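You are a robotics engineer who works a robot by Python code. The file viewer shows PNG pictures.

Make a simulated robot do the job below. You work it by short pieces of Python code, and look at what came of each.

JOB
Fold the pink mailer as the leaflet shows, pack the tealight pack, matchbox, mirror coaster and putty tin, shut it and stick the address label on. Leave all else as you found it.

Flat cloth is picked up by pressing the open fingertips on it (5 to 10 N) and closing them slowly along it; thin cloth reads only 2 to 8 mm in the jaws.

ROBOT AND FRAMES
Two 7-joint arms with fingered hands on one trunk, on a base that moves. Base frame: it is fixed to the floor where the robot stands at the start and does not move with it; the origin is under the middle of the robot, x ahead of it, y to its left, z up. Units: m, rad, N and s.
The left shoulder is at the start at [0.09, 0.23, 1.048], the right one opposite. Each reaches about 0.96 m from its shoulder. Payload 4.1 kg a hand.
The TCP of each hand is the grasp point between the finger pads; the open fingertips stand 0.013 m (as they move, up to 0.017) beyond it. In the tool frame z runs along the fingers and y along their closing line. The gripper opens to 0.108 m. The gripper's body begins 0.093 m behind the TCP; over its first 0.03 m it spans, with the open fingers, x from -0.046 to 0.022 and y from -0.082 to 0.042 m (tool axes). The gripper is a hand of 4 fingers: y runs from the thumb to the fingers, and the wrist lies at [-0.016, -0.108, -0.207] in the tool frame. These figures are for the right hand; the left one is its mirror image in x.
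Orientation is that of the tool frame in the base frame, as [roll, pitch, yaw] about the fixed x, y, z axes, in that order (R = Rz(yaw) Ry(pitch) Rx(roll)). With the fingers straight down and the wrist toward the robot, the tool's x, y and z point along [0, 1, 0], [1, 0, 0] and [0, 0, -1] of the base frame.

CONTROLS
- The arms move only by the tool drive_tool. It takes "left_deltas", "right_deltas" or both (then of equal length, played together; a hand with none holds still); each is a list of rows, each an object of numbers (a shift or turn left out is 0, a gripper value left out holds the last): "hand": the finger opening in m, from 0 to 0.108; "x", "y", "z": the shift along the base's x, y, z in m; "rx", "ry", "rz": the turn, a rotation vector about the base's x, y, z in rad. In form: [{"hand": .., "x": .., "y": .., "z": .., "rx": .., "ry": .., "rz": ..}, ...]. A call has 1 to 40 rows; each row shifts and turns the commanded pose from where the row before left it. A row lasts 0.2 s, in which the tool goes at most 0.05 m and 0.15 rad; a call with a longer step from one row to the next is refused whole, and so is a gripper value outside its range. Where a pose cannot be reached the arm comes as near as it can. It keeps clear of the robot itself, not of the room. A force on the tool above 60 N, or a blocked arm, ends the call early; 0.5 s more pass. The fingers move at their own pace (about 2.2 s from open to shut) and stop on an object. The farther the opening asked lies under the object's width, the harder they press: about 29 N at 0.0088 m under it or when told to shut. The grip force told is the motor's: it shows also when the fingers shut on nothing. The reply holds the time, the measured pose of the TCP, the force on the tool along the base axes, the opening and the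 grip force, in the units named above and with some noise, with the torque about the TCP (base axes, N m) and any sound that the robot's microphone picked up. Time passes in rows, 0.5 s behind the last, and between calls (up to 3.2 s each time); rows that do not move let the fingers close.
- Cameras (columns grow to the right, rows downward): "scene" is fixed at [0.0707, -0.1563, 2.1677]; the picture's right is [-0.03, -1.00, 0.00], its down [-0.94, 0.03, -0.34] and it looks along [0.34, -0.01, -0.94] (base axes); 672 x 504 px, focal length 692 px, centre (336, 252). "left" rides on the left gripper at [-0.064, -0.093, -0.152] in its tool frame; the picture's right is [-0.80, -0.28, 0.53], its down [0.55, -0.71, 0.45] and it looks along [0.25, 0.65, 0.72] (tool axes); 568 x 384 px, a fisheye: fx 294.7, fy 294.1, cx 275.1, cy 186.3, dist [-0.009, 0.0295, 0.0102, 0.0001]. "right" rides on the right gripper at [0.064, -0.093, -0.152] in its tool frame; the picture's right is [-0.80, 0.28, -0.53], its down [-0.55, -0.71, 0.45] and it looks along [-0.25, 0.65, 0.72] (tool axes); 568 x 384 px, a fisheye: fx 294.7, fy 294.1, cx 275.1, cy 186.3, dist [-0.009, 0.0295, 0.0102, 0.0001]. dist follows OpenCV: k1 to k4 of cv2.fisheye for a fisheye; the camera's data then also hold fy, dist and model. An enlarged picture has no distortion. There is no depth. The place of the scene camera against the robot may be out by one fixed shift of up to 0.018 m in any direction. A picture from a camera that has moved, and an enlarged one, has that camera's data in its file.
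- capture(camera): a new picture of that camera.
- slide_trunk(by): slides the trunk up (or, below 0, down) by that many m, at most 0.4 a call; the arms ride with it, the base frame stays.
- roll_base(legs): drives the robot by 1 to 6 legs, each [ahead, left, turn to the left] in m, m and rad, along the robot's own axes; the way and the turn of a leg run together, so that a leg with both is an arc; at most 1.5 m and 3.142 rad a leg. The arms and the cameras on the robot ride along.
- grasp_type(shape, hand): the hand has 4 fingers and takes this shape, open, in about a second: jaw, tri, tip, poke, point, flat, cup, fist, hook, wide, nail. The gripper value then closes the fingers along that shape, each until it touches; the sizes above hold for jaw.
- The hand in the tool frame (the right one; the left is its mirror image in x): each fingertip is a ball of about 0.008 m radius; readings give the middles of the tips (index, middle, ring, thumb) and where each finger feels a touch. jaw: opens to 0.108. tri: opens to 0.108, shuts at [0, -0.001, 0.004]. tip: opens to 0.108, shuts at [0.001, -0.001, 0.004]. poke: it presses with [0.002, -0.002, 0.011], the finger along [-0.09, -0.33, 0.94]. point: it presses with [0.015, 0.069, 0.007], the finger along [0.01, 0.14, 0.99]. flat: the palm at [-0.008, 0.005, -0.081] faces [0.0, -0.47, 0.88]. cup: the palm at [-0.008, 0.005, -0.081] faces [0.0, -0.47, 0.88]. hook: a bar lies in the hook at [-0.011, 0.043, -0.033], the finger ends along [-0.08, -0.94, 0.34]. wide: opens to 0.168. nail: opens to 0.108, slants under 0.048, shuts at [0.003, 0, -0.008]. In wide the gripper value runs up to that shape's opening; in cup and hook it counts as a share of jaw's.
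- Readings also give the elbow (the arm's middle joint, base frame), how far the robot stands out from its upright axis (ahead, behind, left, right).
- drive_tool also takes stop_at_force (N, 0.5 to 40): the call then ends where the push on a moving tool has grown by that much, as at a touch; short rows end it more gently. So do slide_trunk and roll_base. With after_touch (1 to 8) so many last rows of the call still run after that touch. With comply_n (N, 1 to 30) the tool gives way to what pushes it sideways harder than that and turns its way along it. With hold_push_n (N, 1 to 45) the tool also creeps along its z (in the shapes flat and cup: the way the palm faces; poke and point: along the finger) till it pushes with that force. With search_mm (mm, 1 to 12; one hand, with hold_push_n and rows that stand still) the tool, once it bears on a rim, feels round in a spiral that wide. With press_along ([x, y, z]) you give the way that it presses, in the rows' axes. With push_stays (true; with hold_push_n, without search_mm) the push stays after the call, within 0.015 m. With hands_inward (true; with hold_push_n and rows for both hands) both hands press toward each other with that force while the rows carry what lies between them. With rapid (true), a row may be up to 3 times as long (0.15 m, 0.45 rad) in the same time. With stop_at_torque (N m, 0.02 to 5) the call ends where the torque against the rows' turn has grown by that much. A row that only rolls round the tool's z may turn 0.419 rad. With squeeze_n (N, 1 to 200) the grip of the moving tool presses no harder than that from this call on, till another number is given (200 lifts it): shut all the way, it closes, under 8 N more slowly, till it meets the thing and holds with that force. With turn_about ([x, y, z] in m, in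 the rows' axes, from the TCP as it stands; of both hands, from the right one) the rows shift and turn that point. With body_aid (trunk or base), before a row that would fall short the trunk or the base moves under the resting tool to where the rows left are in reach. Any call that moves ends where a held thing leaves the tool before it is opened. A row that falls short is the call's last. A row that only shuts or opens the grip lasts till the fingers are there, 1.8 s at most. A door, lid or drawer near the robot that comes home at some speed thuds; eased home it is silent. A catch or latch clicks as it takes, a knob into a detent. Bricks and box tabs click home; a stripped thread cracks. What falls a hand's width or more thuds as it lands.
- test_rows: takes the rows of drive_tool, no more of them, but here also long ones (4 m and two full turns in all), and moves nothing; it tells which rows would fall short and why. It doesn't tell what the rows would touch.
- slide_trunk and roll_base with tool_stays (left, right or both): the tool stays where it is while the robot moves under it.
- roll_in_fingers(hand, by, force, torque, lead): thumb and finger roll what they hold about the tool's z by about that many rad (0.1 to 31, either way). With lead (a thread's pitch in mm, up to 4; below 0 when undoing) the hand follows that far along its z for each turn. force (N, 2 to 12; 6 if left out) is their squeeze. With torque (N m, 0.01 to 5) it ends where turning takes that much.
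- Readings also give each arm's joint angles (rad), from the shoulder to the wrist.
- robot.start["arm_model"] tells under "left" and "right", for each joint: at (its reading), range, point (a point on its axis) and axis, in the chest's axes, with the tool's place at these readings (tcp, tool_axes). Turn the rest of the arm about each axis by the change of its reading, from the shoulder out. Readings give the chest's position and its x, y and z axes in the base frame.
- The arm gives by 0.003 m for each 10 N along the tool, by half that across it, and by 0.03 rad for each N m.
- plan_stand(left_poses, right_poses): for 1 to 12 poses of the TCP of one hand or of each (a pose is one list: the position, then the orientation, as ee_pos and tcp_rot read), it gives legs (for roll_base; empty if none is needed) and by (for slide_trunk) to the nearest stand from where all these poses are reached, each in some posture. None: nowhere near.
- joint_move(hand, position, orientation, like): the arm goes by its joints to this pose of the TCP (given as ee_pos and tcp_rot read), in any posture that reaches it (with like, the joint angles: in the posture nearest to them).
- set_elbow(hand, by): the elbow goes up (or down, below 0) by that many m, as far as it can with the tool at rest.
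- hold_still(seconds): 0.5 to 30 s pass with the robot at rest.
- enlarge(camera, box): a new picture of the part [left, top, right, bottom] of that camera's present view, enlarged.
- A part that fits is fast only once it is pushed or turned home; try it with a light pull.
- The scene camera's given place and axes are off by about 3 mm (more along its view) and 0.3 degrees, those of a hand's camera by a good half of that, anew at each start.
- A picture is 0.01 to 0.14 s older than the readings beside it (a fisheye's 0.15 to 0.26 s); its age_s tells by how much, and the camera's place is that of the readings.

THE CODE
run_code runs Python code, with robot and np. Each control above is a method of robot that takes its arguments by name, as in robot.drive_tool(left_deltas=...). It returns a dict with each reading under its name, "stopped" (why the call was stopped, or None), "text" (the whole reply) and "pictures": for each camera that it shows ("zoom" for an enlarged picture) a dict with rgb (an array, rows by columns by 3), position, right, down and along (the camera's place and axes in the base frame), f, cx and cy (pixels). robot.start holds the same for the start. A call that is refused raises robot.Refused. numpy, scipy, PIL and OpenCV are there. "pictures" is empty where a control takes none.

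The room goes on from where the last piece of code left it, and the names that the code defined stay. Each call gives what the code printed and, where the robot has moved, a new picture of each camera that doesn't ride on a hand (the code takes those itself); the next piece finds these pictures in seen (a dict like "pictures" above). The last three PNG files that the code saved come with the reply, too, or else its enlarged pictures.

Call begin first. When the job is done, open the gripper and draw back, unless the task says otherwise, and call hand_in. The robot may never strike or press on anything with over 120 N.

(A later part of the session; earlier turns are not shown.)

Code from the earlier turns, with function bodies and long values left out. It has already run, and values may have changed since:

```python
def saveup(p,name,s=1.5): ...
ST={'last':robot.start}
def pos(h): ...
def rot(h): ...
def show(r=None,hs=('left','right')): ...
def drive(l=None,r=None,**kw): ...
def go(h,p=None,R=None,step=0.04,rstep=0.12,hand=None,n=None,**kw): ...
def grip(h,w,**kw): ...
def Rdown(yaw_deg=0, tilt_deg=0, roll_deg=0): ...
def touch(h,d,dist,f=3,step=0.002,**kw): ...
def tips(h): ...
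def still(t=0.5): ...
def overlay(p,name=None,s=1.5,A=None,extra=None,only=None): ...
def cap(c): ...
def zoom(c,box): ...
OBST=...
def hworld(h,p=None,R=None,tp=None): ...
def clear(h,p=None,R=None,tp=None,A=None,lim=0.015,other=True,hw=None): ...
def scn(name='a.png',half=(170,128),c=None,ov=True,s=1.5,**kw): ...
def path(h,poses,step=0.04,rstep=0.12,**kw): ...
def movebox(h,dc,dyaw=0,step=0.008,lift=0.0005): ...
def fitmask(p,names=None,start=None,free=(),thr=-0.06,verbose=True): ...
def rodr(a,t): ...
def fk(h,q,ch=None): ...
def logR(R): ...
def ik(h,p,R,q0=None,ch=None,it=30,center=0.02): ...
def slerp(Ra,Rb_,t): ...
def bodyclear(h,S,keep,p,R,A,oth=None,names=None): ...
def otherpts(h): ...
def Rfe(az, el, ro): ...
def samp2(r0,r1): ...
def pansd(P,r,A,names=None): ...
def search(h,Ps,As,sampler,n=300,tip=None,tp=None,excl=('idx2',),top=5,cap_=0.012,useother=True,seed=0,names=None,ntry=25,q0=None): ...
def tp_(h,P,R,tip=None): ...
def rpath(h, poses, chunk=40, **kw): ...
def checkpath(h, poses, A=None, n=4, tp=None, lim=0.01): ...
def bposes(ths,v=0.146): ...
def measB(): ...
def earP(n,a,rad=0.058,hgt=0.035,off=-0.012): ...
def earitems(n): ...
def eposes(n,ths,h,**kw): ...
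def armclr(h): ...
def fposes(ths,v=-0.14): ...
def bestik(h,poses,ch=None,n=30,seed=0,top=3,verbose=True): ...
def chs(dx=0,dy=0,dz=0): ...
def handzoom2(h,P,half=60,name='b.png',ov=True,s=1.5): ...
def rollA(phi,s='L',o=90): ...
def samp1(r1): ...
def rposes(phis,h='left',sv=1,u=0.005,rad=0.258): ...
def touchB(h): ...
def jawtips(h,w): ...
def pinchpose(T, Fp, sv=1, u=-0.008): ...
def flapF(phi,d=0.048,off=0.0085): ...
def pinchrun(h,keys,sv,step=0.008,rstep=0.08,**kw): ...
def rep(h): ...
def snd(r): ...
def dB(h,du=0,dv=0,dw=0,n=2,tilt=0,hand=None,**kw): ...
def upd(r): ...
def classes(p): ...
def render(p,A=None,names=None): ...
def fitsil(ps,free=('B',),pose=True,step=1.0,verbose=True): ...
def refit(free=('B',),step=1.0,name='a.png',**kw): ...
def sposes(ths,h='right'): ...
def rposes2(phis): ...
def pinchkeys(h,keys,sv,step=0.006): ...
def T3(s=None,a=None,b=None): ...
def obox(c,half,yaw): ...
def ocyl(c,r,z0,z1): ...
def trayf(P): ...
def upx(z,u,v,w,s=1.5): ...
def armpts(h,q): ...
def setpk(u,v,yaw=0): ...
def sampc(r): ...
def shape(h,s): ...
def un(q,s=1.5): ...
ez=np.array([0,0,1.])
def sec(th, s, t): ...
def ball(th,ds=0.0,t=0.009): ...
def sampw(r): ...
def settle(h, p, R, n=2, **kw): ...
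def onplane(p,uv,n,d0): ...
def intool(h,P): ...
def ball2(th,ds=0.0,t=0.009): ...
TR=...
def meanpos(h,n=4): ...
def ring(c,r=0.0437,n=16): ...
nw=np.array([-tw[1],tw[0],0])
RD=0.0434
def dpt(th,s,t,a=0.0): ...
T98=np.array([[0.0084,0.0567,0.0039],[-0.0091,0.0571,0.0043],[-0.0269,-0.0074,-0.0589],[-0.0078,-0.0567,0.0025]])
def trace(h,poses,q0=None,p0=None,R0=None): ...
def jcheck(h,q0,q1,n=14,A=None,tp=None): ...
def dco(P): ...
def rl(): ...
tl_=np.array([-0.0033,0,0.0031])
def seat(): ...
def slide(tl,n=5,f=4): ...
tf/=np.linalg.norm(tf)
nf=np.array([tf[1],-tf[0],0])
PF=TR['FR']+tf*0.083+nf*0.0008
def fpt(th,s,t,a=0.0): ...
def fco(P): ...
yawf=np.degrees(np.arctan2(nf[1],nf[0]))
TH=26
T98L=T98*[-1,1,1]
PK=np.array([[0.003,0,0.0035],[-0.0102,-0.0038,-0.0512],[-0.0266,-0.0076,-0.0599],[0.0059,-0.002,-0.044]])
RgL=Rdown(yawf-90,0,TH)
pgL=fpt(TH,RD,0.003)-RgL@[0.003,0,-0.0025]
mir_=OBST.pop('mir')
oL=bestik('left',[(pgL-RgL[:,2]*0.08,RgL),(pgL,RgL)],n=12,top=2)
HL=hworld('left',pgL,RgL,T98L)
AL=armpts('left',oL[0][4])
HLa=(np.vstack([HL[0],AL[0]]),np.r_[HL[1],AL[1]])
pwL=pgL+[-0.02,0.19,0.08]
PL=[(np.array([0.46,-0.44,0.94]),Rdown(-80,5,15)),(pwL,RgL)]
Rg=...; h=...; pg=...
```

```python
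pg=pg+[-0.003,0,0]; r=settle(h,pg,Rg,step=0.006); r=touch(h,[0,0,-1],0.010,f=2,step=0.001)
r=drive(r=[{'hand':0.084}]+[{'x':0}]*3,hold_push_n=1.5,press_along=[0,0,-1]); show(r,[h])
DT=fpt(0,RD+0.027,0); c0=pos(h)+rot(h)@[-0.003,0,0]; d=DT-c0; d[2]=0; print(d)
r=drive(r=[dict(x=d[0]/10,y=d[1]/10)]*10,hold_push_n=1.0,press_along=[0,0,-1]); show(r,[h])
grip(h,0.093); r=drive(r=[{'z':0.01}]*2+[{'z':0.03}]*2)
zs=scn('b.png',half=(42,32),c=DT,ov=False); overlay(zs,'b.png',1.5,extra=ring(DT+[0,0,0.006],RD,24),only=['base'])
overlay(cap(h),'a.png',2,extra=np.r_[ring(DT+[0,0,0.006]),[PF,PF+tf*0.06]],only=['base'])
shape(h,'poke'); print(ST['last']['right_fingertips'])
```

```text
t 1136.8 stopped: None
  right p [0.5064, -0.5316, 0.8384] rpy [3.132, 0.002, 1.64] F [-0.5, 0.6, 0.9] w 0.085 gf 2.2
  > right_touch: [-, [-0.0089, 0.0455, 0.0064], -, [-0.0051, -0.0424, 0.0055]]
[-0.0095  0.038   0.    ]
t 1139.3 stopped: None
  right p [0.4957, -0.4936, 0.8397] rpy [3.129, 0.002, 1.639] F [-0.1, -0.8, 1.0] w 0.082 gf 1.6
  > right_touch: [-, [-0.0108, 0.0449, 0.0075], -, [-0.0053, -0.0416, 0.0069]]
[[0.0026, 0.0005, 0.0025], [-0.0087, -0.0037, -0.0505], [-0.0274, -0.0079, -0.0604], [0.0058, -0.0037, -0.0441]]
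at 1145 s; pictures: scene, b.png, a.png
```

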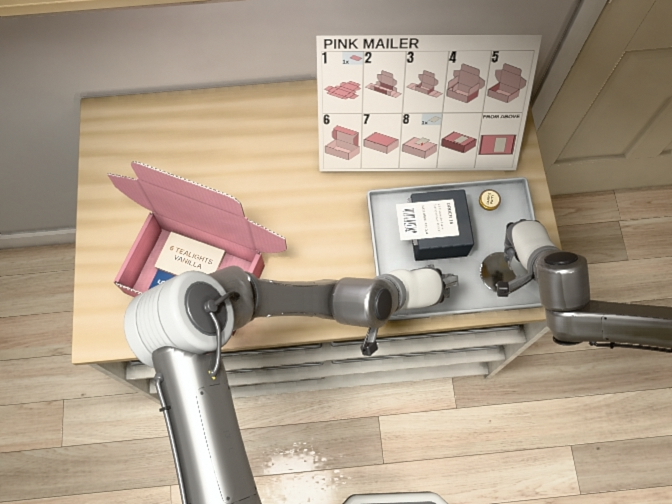

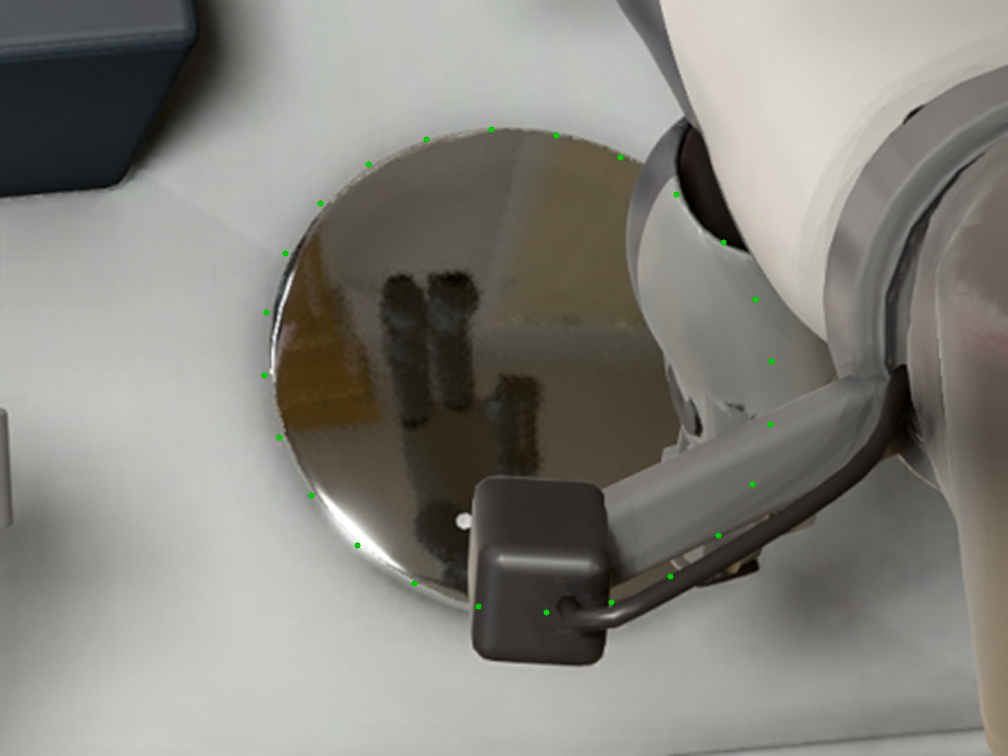

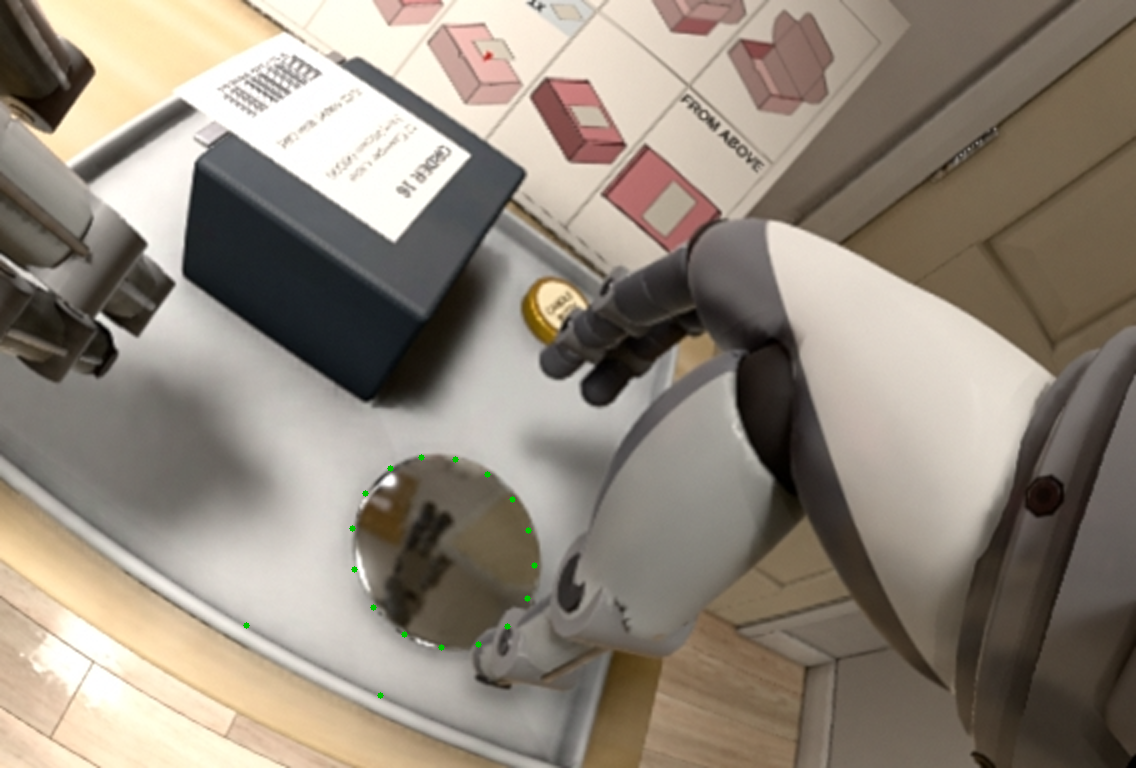

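```python
PF=PF-tf*0.0017; tr_=np.array([0.003,0,0.003]); h='right'
def rr():
    r=ST['last']; F=np.array(r.get('right_mean force',r['right_contact_force'])); t=r.get('right_touch'); print(r['time_s'],fco(pos('right')+rot('right')@tr_),'Fn %.1f Ft %.1f Fz %.1f'%(F@nf,F@tf,F[2]),t[0] if t else None,r['stopped'] or '')
R0=Rdown(yawf,27,-4)
def seatR(s0,R=R0):
    P0=fpt(0,s0,0.0065)
    r=go('right',P0+[0,0,0.02]-R@tr_,R,step=0.02); r=settle('right',P0+[0,0,0.004]-R@tr_,R,step=0.005)
    r=touch('right',[0,0,-1],0.008,f=1.5,step=0.001); r=still(0.5); rr()
P0=fpt(0,2*RD+0.027+0.015,0.0065)
if checkpath(h,[(P0+[0,0,0.05]-R0@tr_,R0),(P0+[0,0,0.004]-R0@tr_,R0)],lim=0.03):
    r=go(h,P0+[0,0,0.05]-R0@tr_,R0); seatR(2*RD+0.027+0.015)
    r=drive(r=[dict(x=-nf[0]*0.004,y=-nf[1]*0.004,z=0.0001)]*7); r=still(0.5); rr()
    for k in range(8):
        r=drive(r=[dict(x=-nf[0]*0.001,y=-nf[1]*0.001)]*2); r=still(0.5); rr()
        if np.array(r['right_mean force'])@nf>2.5: break
    print(armclr(h)); zr=handzoom2('right',fpt(0,0.085,0.003),40,'a.png',ov=False); zl_=handzoom2('left',fpt(0,0.06,0.003),50,'b.png',ov=False)
```

```text
path right {'tray': (3, 'idx2', 1), 'table': (9, 'idx2', 1)} margin 0.64 arm 0.074  
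1151.6 [-0.0002  0.1279  0.0058] Fn -0.2 Ft -0.3 Fz 1.9 [0.0031, -0.0004, 0.0098] 
1153.8 [-0.0005  0.0995  0.0074] Fn 0.3 Ft -0.1 Fz 0.3 [0.0026, -0.0037, 0.0056] 
1155.0 [-0.0011  0.097   0.0068] Fn 0.6 Ft -0.1 Fz 0.1 [0.0022, -0.0038, 0.0049] 
1156.4 [-0.0017  0.0964  0.0076] Fn -0.1 Ft -0.3 Fz 0.0 None 
1157.5 [0.0008 0.094  0.0066] Fn -0.1 Ft -0.0 Fz 0.0 None 
1158.7 [-0.0003  0.0902  0.0066] Fn 0.2 Ft -0.1 Fz -0.1 [0.003, -0.0037, 0.0057] 
1160.1 [-0.0009  0.0897  0.0072] Fn 1.0 Ft -0.0 Fz 0.3 [0.0031, -0.0044, 0.0034] 
1161.6 [-0.0012  0.0887  0.0086] Fn 4.8 Ft 0.4 Fz 1.9 [0.0031, -0.0044, 0.0043] 
('table', 0.103)
at 1162 s; pictures: scene, a.png, b.png
```

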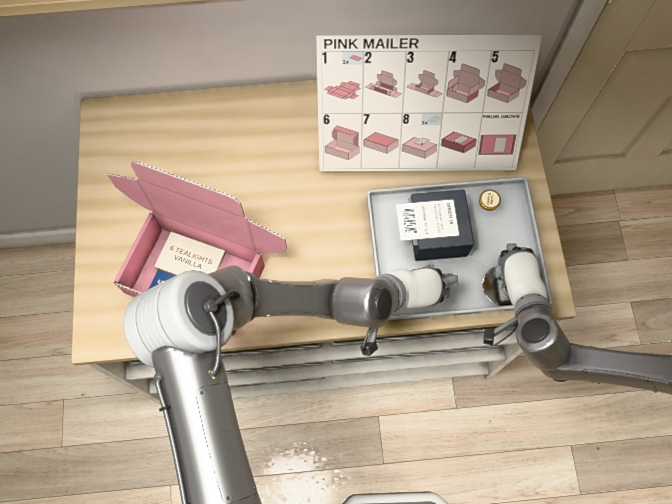

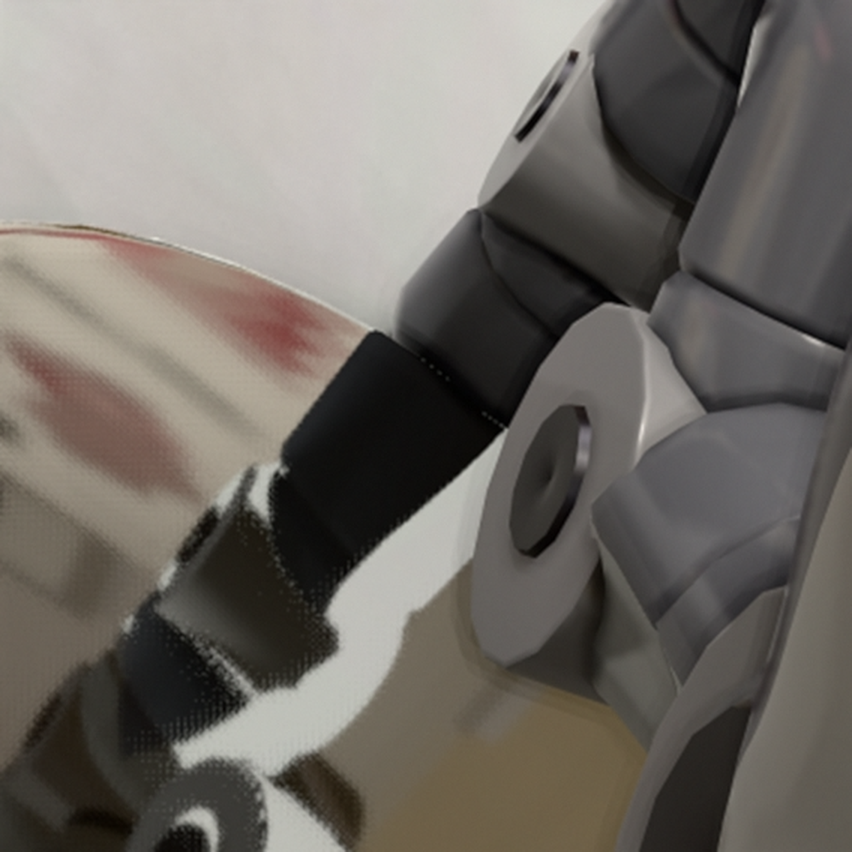

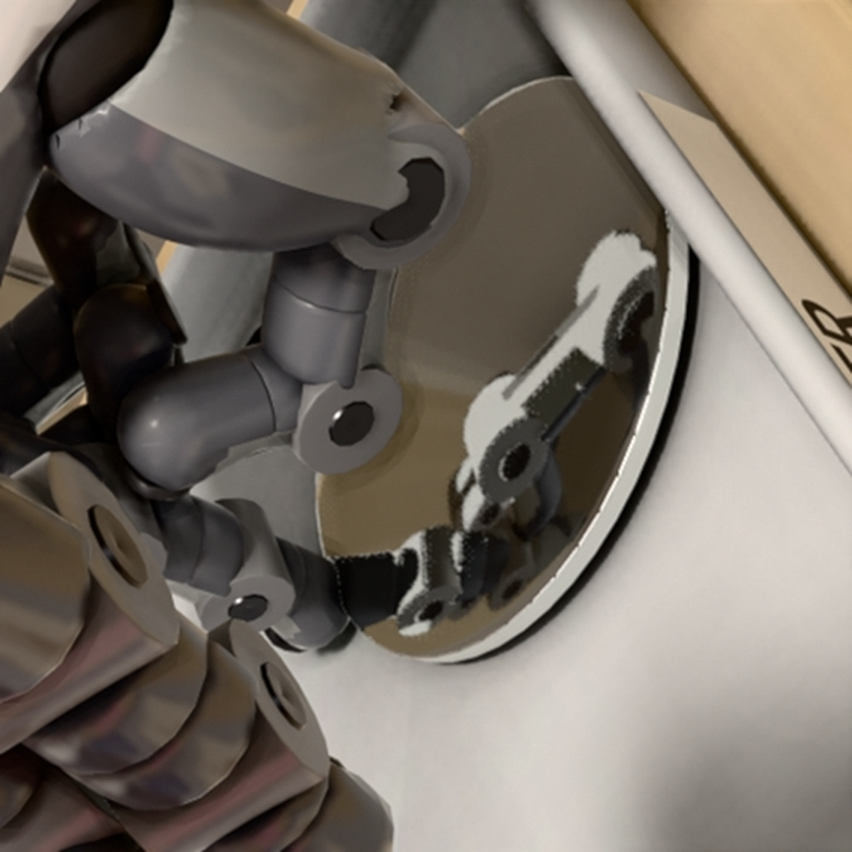

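```python
paf=[float(a) for a in -nf]; R0=Rdown(yawf,22,-4)
r=go(h,fpt(0,0.094,0.009,a=-0.001)-R0@tr_,R0,step=0.003); r=touch(h,[0,0,-1],0.006,f=1.5,step=0.001); r=drive(r=[{'z':0}]*3,hold_push_n=2,press_along=[0,0,-1]); r=still(0.5); rr()
for k in range(6):
    r=drive(r=[dict(x=-nf[0]*0.0008,y=-nf[1]*0.0008)]*2); r=still(0.5); rr()
    if np.array(r['right_mean force'])@nf>2.2: break
za=handzoom2('left',fpt(0,0.08,0.003),30,'a.png',ov=False)
n=9; rv=tf*np.radians(6); ta=[float(a) for a in rot(h)@tr_]
r=drive(r=[dict(z=0.0007,rx=rv[0],ry=rv[1],rz=rv[2])]*n,hold_push_n=2.5,press_along=paf,turn_about=ta); rr()
zb=handzoom2('left',fpt(0,0.08,0.003),30,'b.png',ov=False)
for k in range(3): r=still(1.0); rr()
zb=handzoom2('left',fpt(0,0.08,0.003),30,'c.png',ov=False); print(rot(h)[:,2])
```

```text
1165.3 [-0.0005  0.0923  0.0072] Fn -0.3 Ft 0.2 Fz 2.6 [0.004, -0.0002, 0.0097] 
1166.6 [-0.0008  0.092   0.0062] Fn -0.2 Ft -0.1 Fz 0.6 [0.0039, 0.0021, 0.0107] 
1168.0 [-0.0014  0.091   0.0066] Fn 1.8 Ft 0.4 Fz 3.0 [0.0054, 0.0026, 0.0109] 
1169.4 [-0.0004  0.0907  0.0071] Fn 3.6 Ft 0.6 Fz 1.3 [0.0026, -0.0035, 0.0034] 
1171.6 [-0.0009  0.088   0.0127] Fn 8.8 Ft -0.4 Fz 0.6 [0.0028, -0.0049, 0.0057] 
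1173.0 [-0.0007  0.085   0.0113] Fn 0.1 Ft 0.1 Fz -0.3 None 
1174.0 [-0.0008  0.085   0.0114] Fn 0.3 Ft -0.1 Fz -0.2 None 
1175.0 [-0.0008  0.085   0.0114] Fn 0.1 Ft -0.0 Fz -0.1 None 
[-0.5203 -0.0973 -0.8484]
at 1175 s; pictures: scene, a.png, b.png, c.png
```

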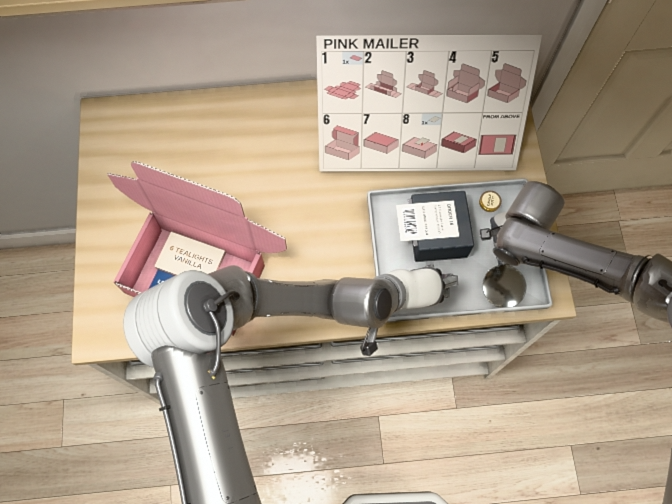

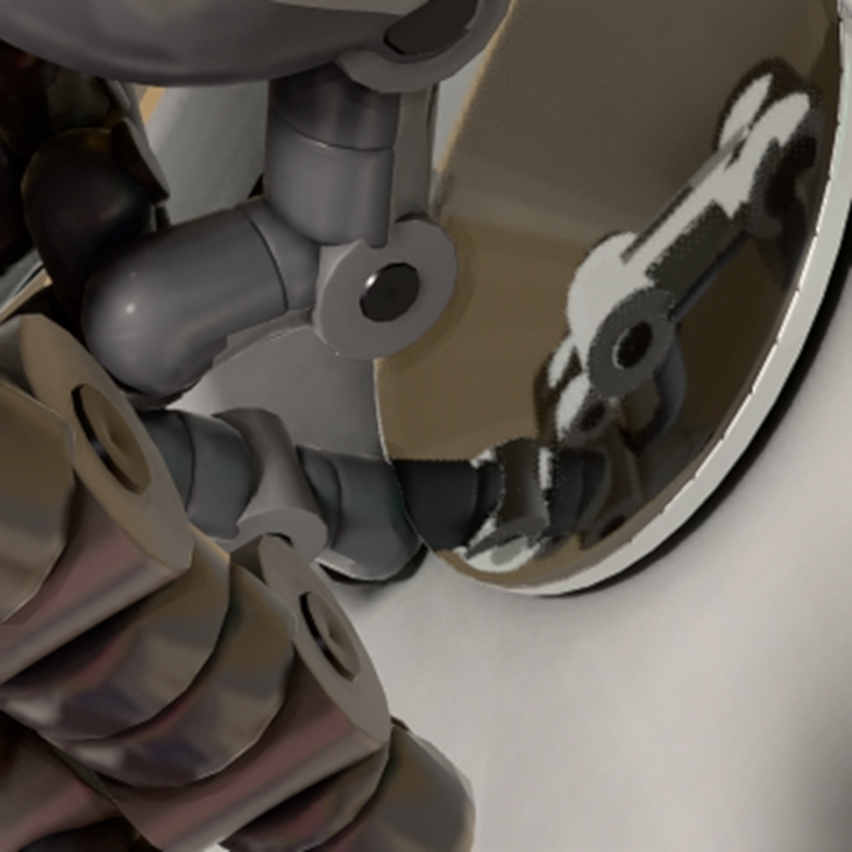

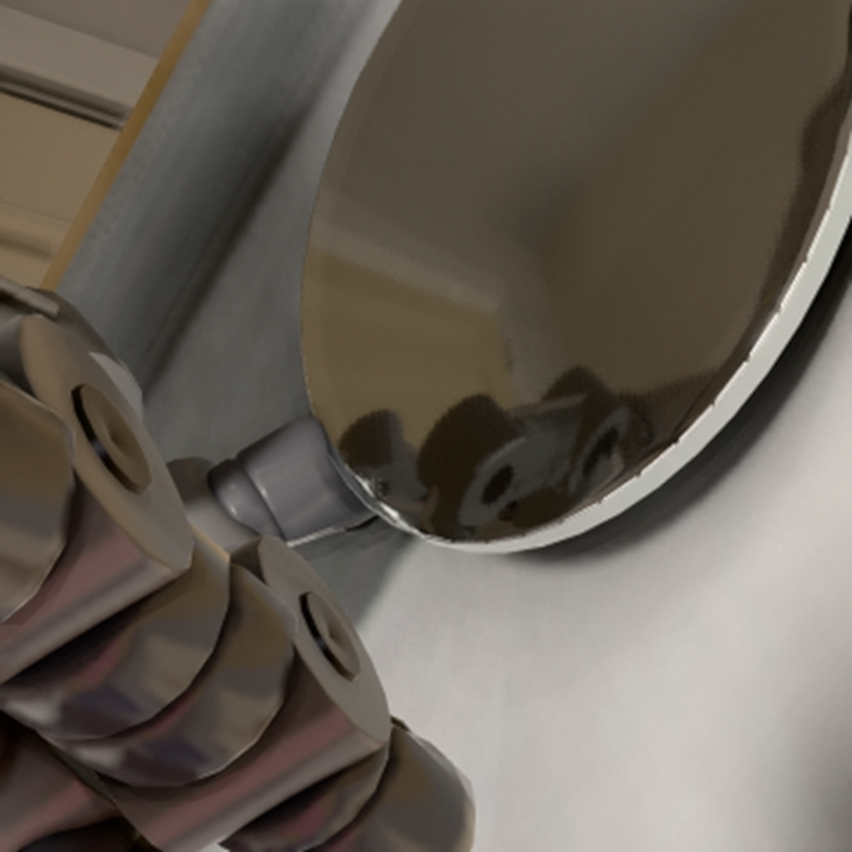

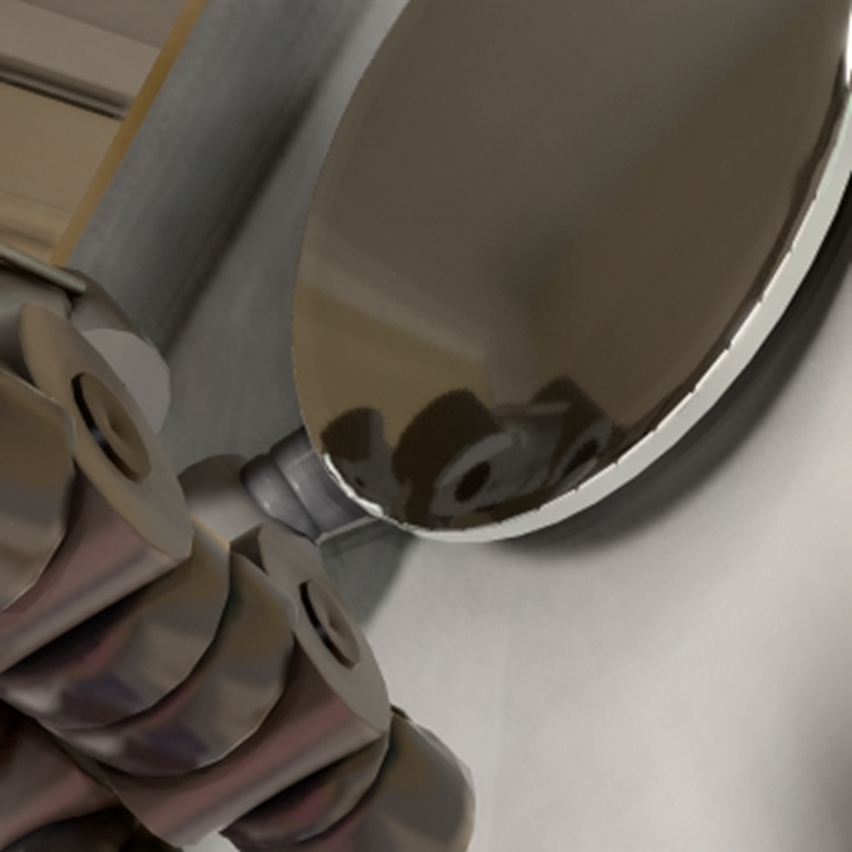

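```python
PF=PF-nf*0.002
Rr=rot(h); a0=fco(pos(h)+Rr@tr_)[0]
def fing(th): 
    e=fpt(th,2*RD,0,a=a0); return e-nf*(0.0003+0.002*(th-11)/15)-ez*(0.0055+0.002*(th-11)/15)
print(fco(pos(h)+Rr@tr_),fco(fing(11)),fco(fing(26)))
TH=26; pgL=fpt(TH,RD,0.003)-RgL@[0.003,0,-0.0025]
PL=[(pgL-RgL[:,2]*0.075+tf*0.06,RgL),(pgL-RgL[:,2]*0.06,RgL)]
ok=checkpath('left',PL,lim=0.03)
if ok:
    r=path('left',PL,step=0.025)
    r=path(h,[(fing(t)-Rr@tr_,Rr) for t in (14,17,20,23,26)],step=0.002); r=still(0.6); rr()
    def ringF(th,t=0.006,n=24,a=0.0): return np.array([fpt(th,RD+RD*np.cos(x),t,a+RD*np.sin(x)) for x in np.arange(n)*2*np.pi/n])
    za=handzoom2('left',fpt(TH,RD,0),75,'a.png',ov=False); overlay(za,'a.png',1.5,extra=ringF(TH),only=['base'])
    zb=handzoom2('right',fpt(TH,RD,0),75,'b.png',ov=False); overlay(zb,'b.png',1.5,extra=ringF(TH),only=['base'])
```

```text
[-0.0008  0.087   0.0114] [-0.0008  0.0861  0.0111] [-0.0008  0.0783  0.0306]
path left {'other': (36, 'mid2', 'th0', 0)} margin 0.34 arm 0.051  
1181.2 [-0.001   0.0787  0.0298] Fn 0.8 Ft -0.2 Fz -0.2 [0.0026, -0.0078, 0.0016]
at 1181 s; pictures: scene, a.png, b.png
```

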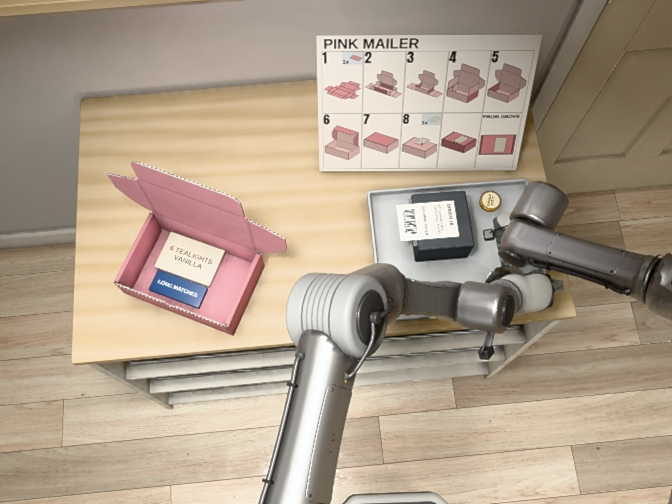

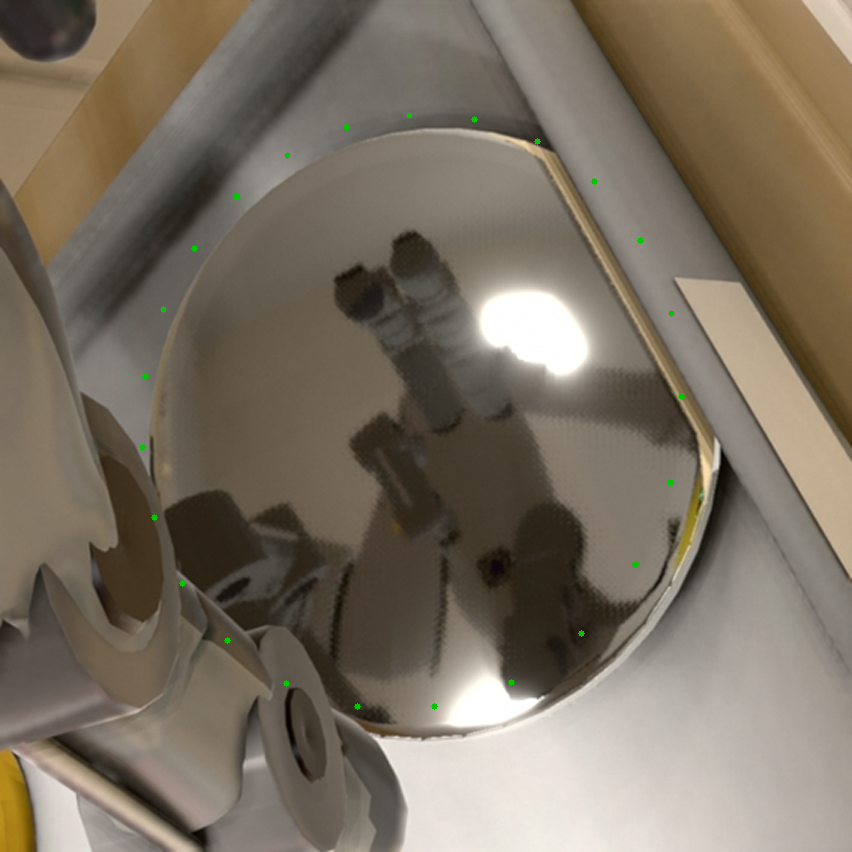

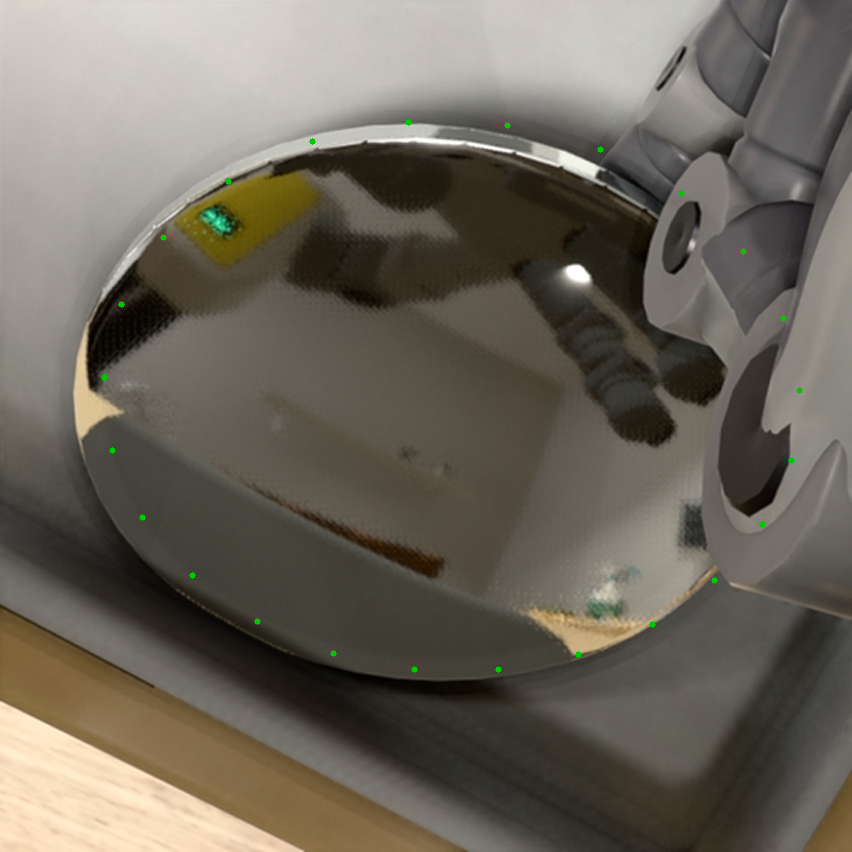

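```python
from scipy.optimize import least_squares
def fitdisc(obs,c0,n0,rad=0.0432):
    e1=np.cross(n0,[0,1,0]); e1/=np.linalg.norm(e1); e2=np.cross(n0,e1)
    def un_(x): n=n0+e1*x[3]+e2*x[4]; return c0+x[:3],n/np.linalg.norm(n)
    def f(x):
        c,n=un_(x); return np.array([np.linalg.norm(onplane(p,un(q),n,n@c)-c)-rad for p,Q in obs for q in Q])*1000
    s=least_squares(f,np.zeros(5),loss='soft_l1',f_scale=0.4); print('res',np.round(s.fun,1)); return un_(s.x)
cD,nD=fitdisc([(za,[(160,420),(200,275),(290,172),(420,132),(520,143),(703,470),(687,555),(620,650),(520,710),(420,732)]),(zb,[(88,340),(130,255),(200,192),(300,155),(410,140),(520,152),(610,185),(83,440),(180,590),(300,660),(440,679),(580,657),(690,592)])],fpt(TH,RD,0.006),-RgL[:,2])
print(fco(cD),fco(fpt(TH,RD,0.006)),np.degrees(np.arctan2(-nD@nf,nD[2])),np.degrees(np.arcsin(nD@tf)))
print(ST['last']['left_fingertips'],ST['last']['left_grip_width'])
```

```text
res [-0.1 -0.6 -0.9 -2.8 -2.7 -0.6  0.9  1.3  1.2  1.9 -0.8 -0.6 -0.4 -1.  -0.7 -0.1  0.3 -0.5 -0.3  0.6  0.   0.5  0.5]
[0.0025 0.0356 0.0233] [0.     0.039  0.0244] 27.25012873111504 0.9011048666363091
[[-0.0087, 0.0562, 0.0039], [0.0095, 0.0564, 0.0047], [0.0269, -0.0072, -0.0596], [0.007, -0.0556, 0.0031]] 0.0982
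at 1181 s; pictures: none, as the robot has not moved
```

```python
def circ(p,Q,c,n):
    P=np.array([onplane(p,un(q),n,n@c) for q in Q]); e1=tf-n*(n@tf); e1/=np.linalg.norm(e1); e2=np.cross(n,e1); X=np.c_[(P-c)@e1,(P-c)@e2]
    s=np.linalg.lstsq(np.c_[2*X,np.ones(len(X))],(X**2).sum(1),rcond=None)[0]; r_=np.sqrt(s[2]+s[0]**2+s[1]**2); cc=c+e1*s[0]+e2*s[1]
    print(fco(cc),'r %.4f'%r_,np.round((np.linalg.norm(X-s[:2],axis=1)-r_)*1000,1)); return cc
for th in (25,27,29):
    c=fpt(th,RD,0.006); n=np.cos(np.radians(th))*ez-np.sin(np.radians(th))*nf
    circ(za,[(160,420),(200,275),(290,172),(420,132),(520,143),(703,470),(687,555),(620,650),(520,710),(420,732)],c,n)
    circ(zb,[(88,340),(130,255),(200,192),(300,155),(410,140),(520,152),(610,185),(83,440),(180,590),(300,660),(440,679),(580,657),(690,592)],c,n)
```

```text
[0.0036 0.0381 0.0232] r 0.0437 [-0.3  0.5  0.9 -0.8 -0.7  0.   1.   0.4 -0.6 -0.5]
[0.0013 0.0356 0.0221] r 0.0430 [ 0.3  0.7  0.8 -0.3 -0.5 -0.5 -0.4  0.1 -0.9 -0.3 -0.5  0.5  0.9]
[0.0041 0.0368 0.0241] r 0.0432 [-0.6  0.3  1.  -0.5 -0.5 -0.4  0.7  0.4 -0.3 -0.1]
[0.0016 0.0358 0.0236] r 0.0433 [-0.2  0.2  0.5 -0.2 -0.2 -0.1  0.  -0.1 -0.4  0.4 -0.2  0.2 -0. ]
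[0.0046 0.0355 0.0249] r 0.0427 [-0.9  0.   1.1 -0.2 -0.3 -0.8  0.4  0.4 -0.1  0.3]
[0.002  0.0359 0.0252] r 0.0437 [-0.7 -0.3  0.2 -0.2  0.1  0.4  0.5 -0.4  0.2  1.2  0.2 -0.2 -1.1]
at 1181 s; pictures: none, as the robot has not moved
```

```python
TH=27; RgL=Rdown(yawf-90,0,TH); nD=-RgL[:,2]
cD=PF+tf*0.0035+nf*0.0365+ez*0.024; cM=cD-nD*0.003
pgL=cM-RgL@[0.0028,0,-0.002]; print(clear('left',pgL,RgL,lim=0.02))
r=settle('left',pgL+nD*0.022,RgL,step=0.01)
za=handzoom2('left',cD,85,'a.png',ov=False); rg_=np.array([cD+RD*(np.cos(x)*RgL[:,0]+np.sin(x)*RgL[:,1]) for x in np.arange(24)*np.pi/12]); overlay(za,'a.png',1.5,extra=np.r_[rg_,tips('left')],only=['base'])
r=go('left',pgL,RgL,step=0.003,stop_at_force=2.5); r=still(0.5); show(r); print(intool('left',cM),r['left_mean force'],r['right_mean force'])
zb=handzoom2('left',cD,85,'b.png',ov=False); overlay(zb,'b.png',1.5,extra=np.r_[rg_,tips('left')],only=['base'])
```

```text
{'tray': (3, 'idx2'), 'table': (8, 'idx2'), 'other': (18, 'palm', 'th0')}
t 1187.5 stopped: None
  left p [0.4621, -0.4978, 0.844] rpy [-3.141, -0.473, 0.063] F [0.5, 0.9, 0.0] w 0.0982 gf 0.1
  right p [0.5054, -0.5016, 0.8584] rpy [-2.583, 0.039, 1.692] F [-0.1, -0.3, 0.3] w 0.0001 gf 0.1
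  > right_touch: [[0.003, -0.0073, 0.0022], -, -, -]
[ 0.0019 -0.0008 -0.0028] [0.09, 0.09, -0.03] [0.44, -0.06, -0.26]
at 1188 s; pictures: scene, a.png, b.png
```

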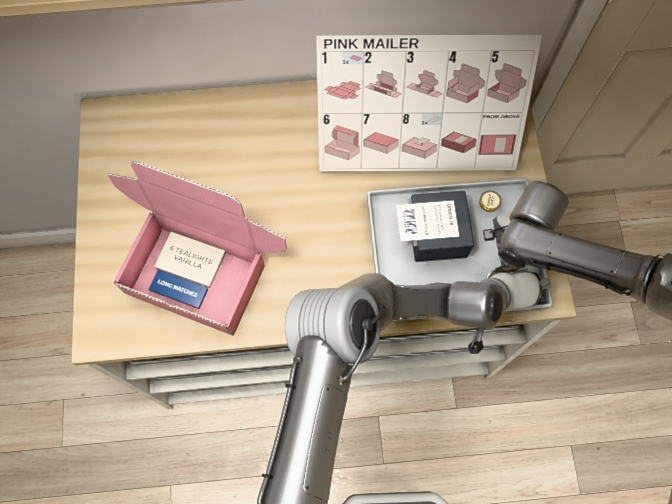

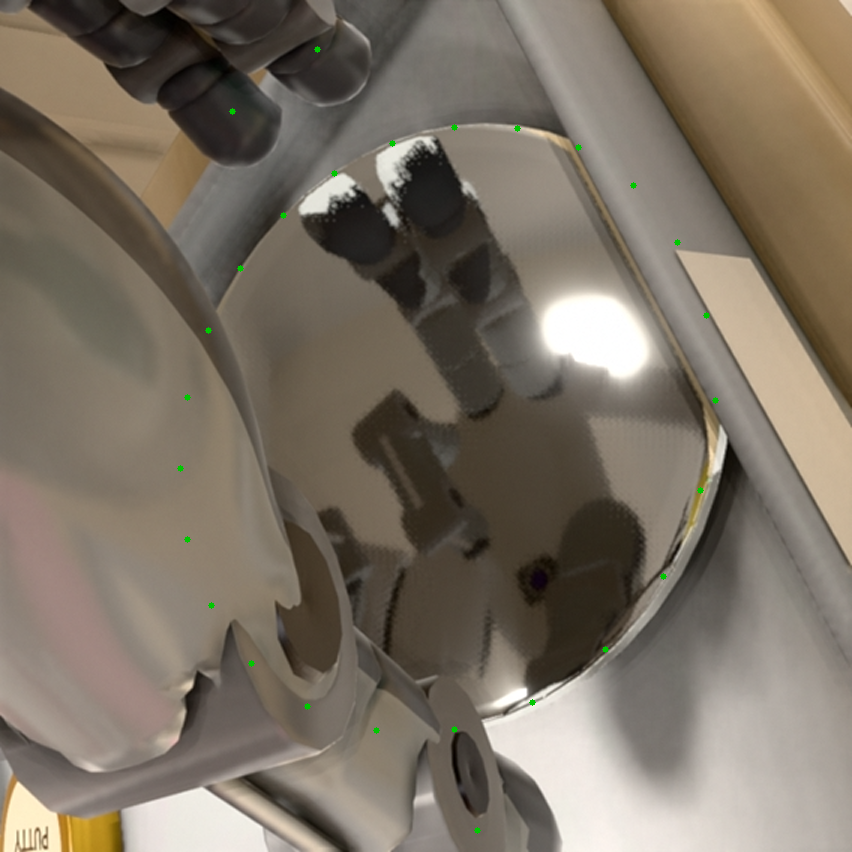

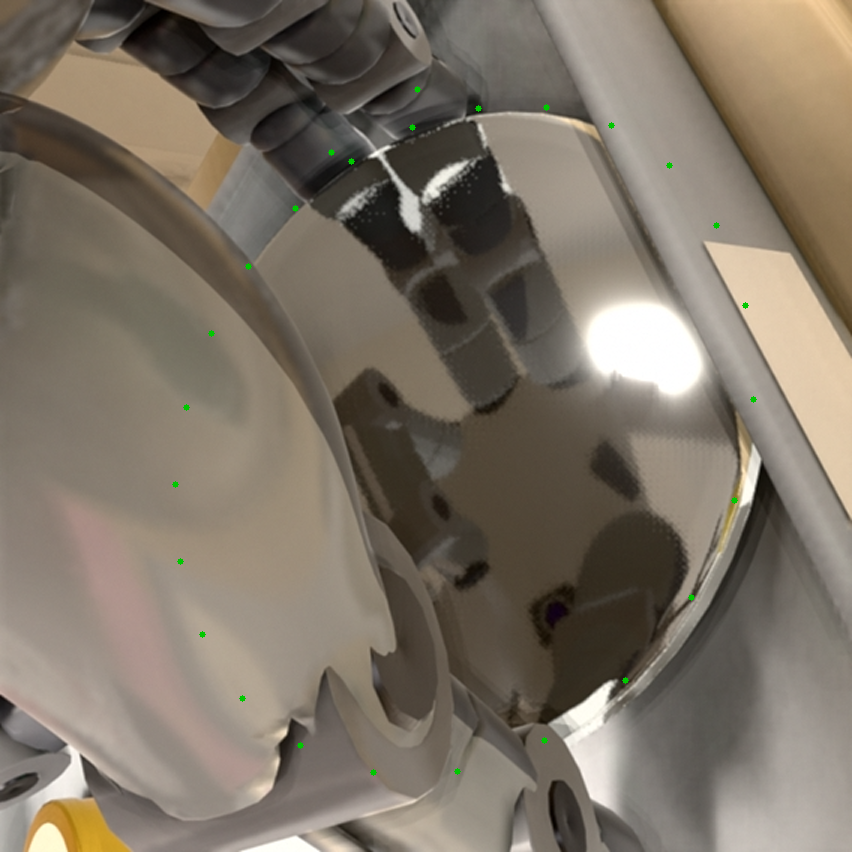

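```python
r=drive(l=[dict(x=-0.0006,y=0.0006)]); r=grip('left',0.06,squeeze_n=10); r=still(0.6); show(r); print(r['left_mean force'],r['right_mean force'])
d=nD*0.002+nf*0.0005
r=drive(l=[dict(x=d[0],y=d[1],z=d[2])]*2); r=still(0.6); show(r); print(r['left_mean force'],r['right_mean force'])
bxL=[190,130,380,320]
z1=zoom('left',bxL); saveup(z1,'a.png',1.3)
for k in range(5):
    r=still(2); print(r['time_s'],r['stopped'],r['left_grip_width'],r['left_finger_force'],r['left_mean force'],r.get('left_touch'))
z2=zoom('left',bxL); saveup(z2,'b.png',1.3)
```

```text
t 1190.1 stopped: None
  left p [0.461, -0.4964, 0.8428] rpy [3.141, -0.471, 0.062] F [0.8, 0.0, 0.4] w 0.0762 gf 9.0
  right p [0.5054, -0.5016, 0.8584] rpy [-2.581, 0.038, 1.691] F [-0.6, 0.3, 0.2] w 0.0001 gf 0.1
  > left_touch: [[-0.0096, 0.0451, -0.0065], [0.0089, 0.0462, -0.0082], -, [0.005, -0.0405, -0.002]]
[0.43, 0.1, -0.01] [-0.21, 0.4, 0.15]
t 1191.6 stopped: None
  left p [0.4603, -0.4967, 0.8469] rpy [3.141, -0.471, 0.064] F [-0.5, -0.7, -1.4] w 0.0754 gf 9.9
  right p [0.5054, -0.5016, 0.8585] rpy [-2.581, 0.038, 1.691] F [0.0, 0.3, 0.1] w 0.0001 gf 0.1
  > left_touch: [[-0.0091, 0.0452, -0.0076], [0.008, 0.0462, -0.0103], -, [0.0046, -0.0409, -0.0023]]
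[0.16, -0.07, -0.65] [0.22, 0.0, 0.17]
1193.6 None 0.0755 10.6 [0.03, 0.01, -0.53] [[-0.009, 0.045, -0.0064], [0.0076, 0.0457, -0.0095], None, [0.0048, -0.0407, -0.0019]]
1195.6 None 0.0748 9.8 [0.1, 0.0, -0.64] [[-0.0096, 0.0447, -0.0071], [0.0076, 0.0459, -0.0101], None, [0.0045, -0.0402, -0.0027]]
1197.6 None 0.0742 10.4 [-0.01, 0.12, -0.78] [[-0.009, 0.0445, -0.0068], [0.0077, 0.0452, -0.0112], None, [0.0041, -0.0413, -0.0025]]
1199.6 None 0.0744 10.3 [0.17, 0.01, -0.68] [[-0.01, 0.0453, -0.0078], [0.0084, 0.0455, -0.0108], None, [0.005, -0.0415, -0.0021]]
1201.6 None 0.0722 9.7 [0.4, 0.08, -0.74] [[-0.0088, 0.0454, -0.0081], [0.0084, 0.046, -0.0104], None, [0.0054, -0.0412, -0.0031]]
at 1202 s; pictures: scene, a.png, b.png
```

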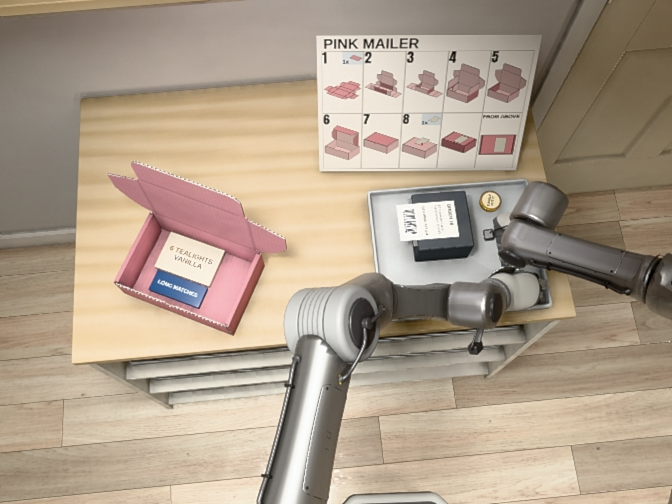

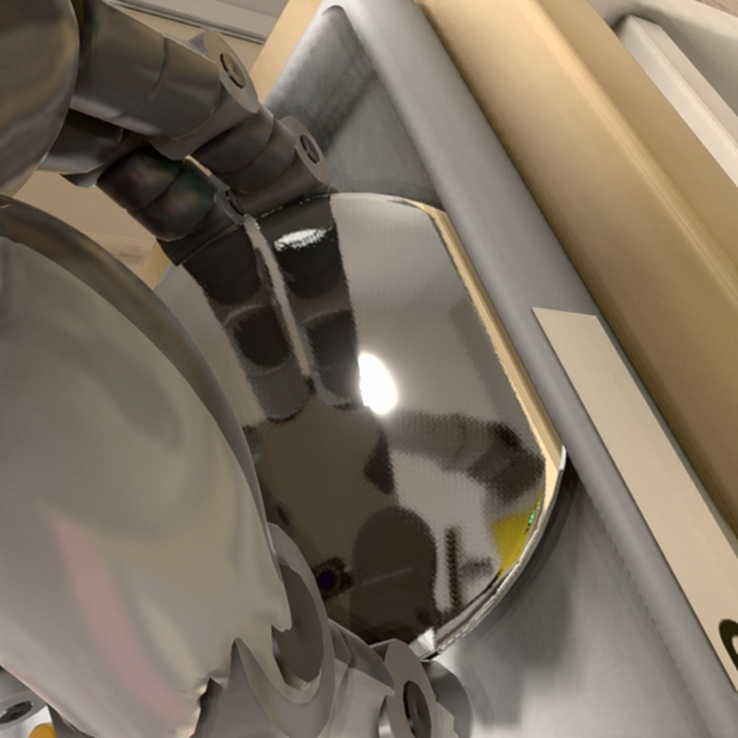

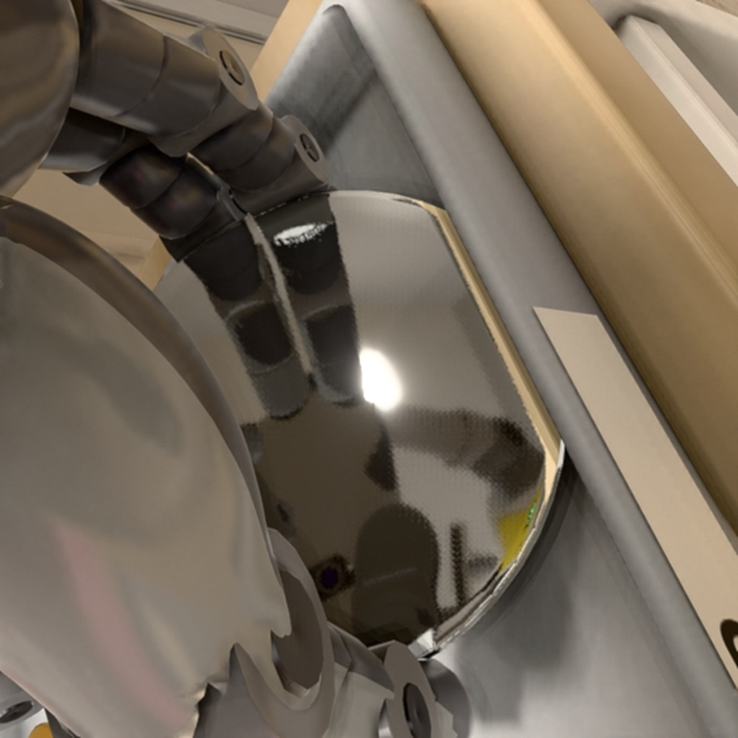

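```python
r=drive(r=[dict(x=nf[0]*0.008,y=nf[1]*0.008,z=-0.001)]*2+[dict(x=nf[0]*0.012,y=-0.004,z=0.008)]*2)
r=go('right',pos('right')+[0.02,-0.06,0.07],step=0.025)
def dtool(n=3):
    T=[]
    for k in range(n):
        r=still(0.5); t=r.get('left_touch')
        if t and all(t[i] for i in (0,1,3)): T.append([t[0],t[1],t[3]])
    T=np.mean(T,0); n_=np.cross(T[1]-T[0],T[2]-T[0]); n_/=np.linalg.norm(n_); n_*=-np.sign(n_[2]); print(T,n_,r['left_grip_width'],r['left_fingertips']); return T,n_
T,nt=dtool()
Rl=Rdown(yawf-90,0,5); pl=pos('left')+nf*0.008+[0,0,0.012]
r=go('left',pos('left')+nf*0.004+[0,0,0.004],step=0.003); r=go('left',pl,Rl,step=0.004,rstep=0.05); show(r,['left'])
T,nt=dtool(); z2=zoom('left',bxL); saveup(z2,'b.png',1.3)
Rk=rot('right'); zr=handzoom2('right',pos('left'),70,'a.png',ov=False)
```

```text
[[-0.0093  0.0446 -0.0082]
 [ 0.0078  0.0463 -0.0111]
 [ 0.0046 -0.0413 -0.0032]] [-0.157  -0.0831 -0.9841] 0.0728 [[-0.0095, 0.0453, 0.0038], [0.009, 0.041, 0.0038], [0.0267, -0.0047, -0.0707], [0.0043, -0.0462, 0.0031]]
t 1209.5 stopped: None
  left p [0.468, -0.4978, 0.8577] rpy [-3.136, -0.087, 0.056] F [-0.2, -0.2, -1.4] w 0.0722 gf 9.9
  > left_touch: [[-0.009, 0.0441, -0.0072], [0.0084, 0.0458, -0.0107], -, [0.0036, -0.0409, -0.0038]]
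[[-0.0089  0.0451 -0.0075]
 [ 0.0079  0.0459 -0.0111]
 [ 0.0041 -0.0407 -0.0032]] [-0.2087 -0.0797 -0.9747] 0.0732 [[-0.0097, 0.0454, 0.0042], [0.0092, 0.0414, 0.0037], [0.0267, -0.0047, -0.0707], [0.0054, -0.0461, 0.0027]]
at 1211 s; pictures: scene, b.png, a.png
```

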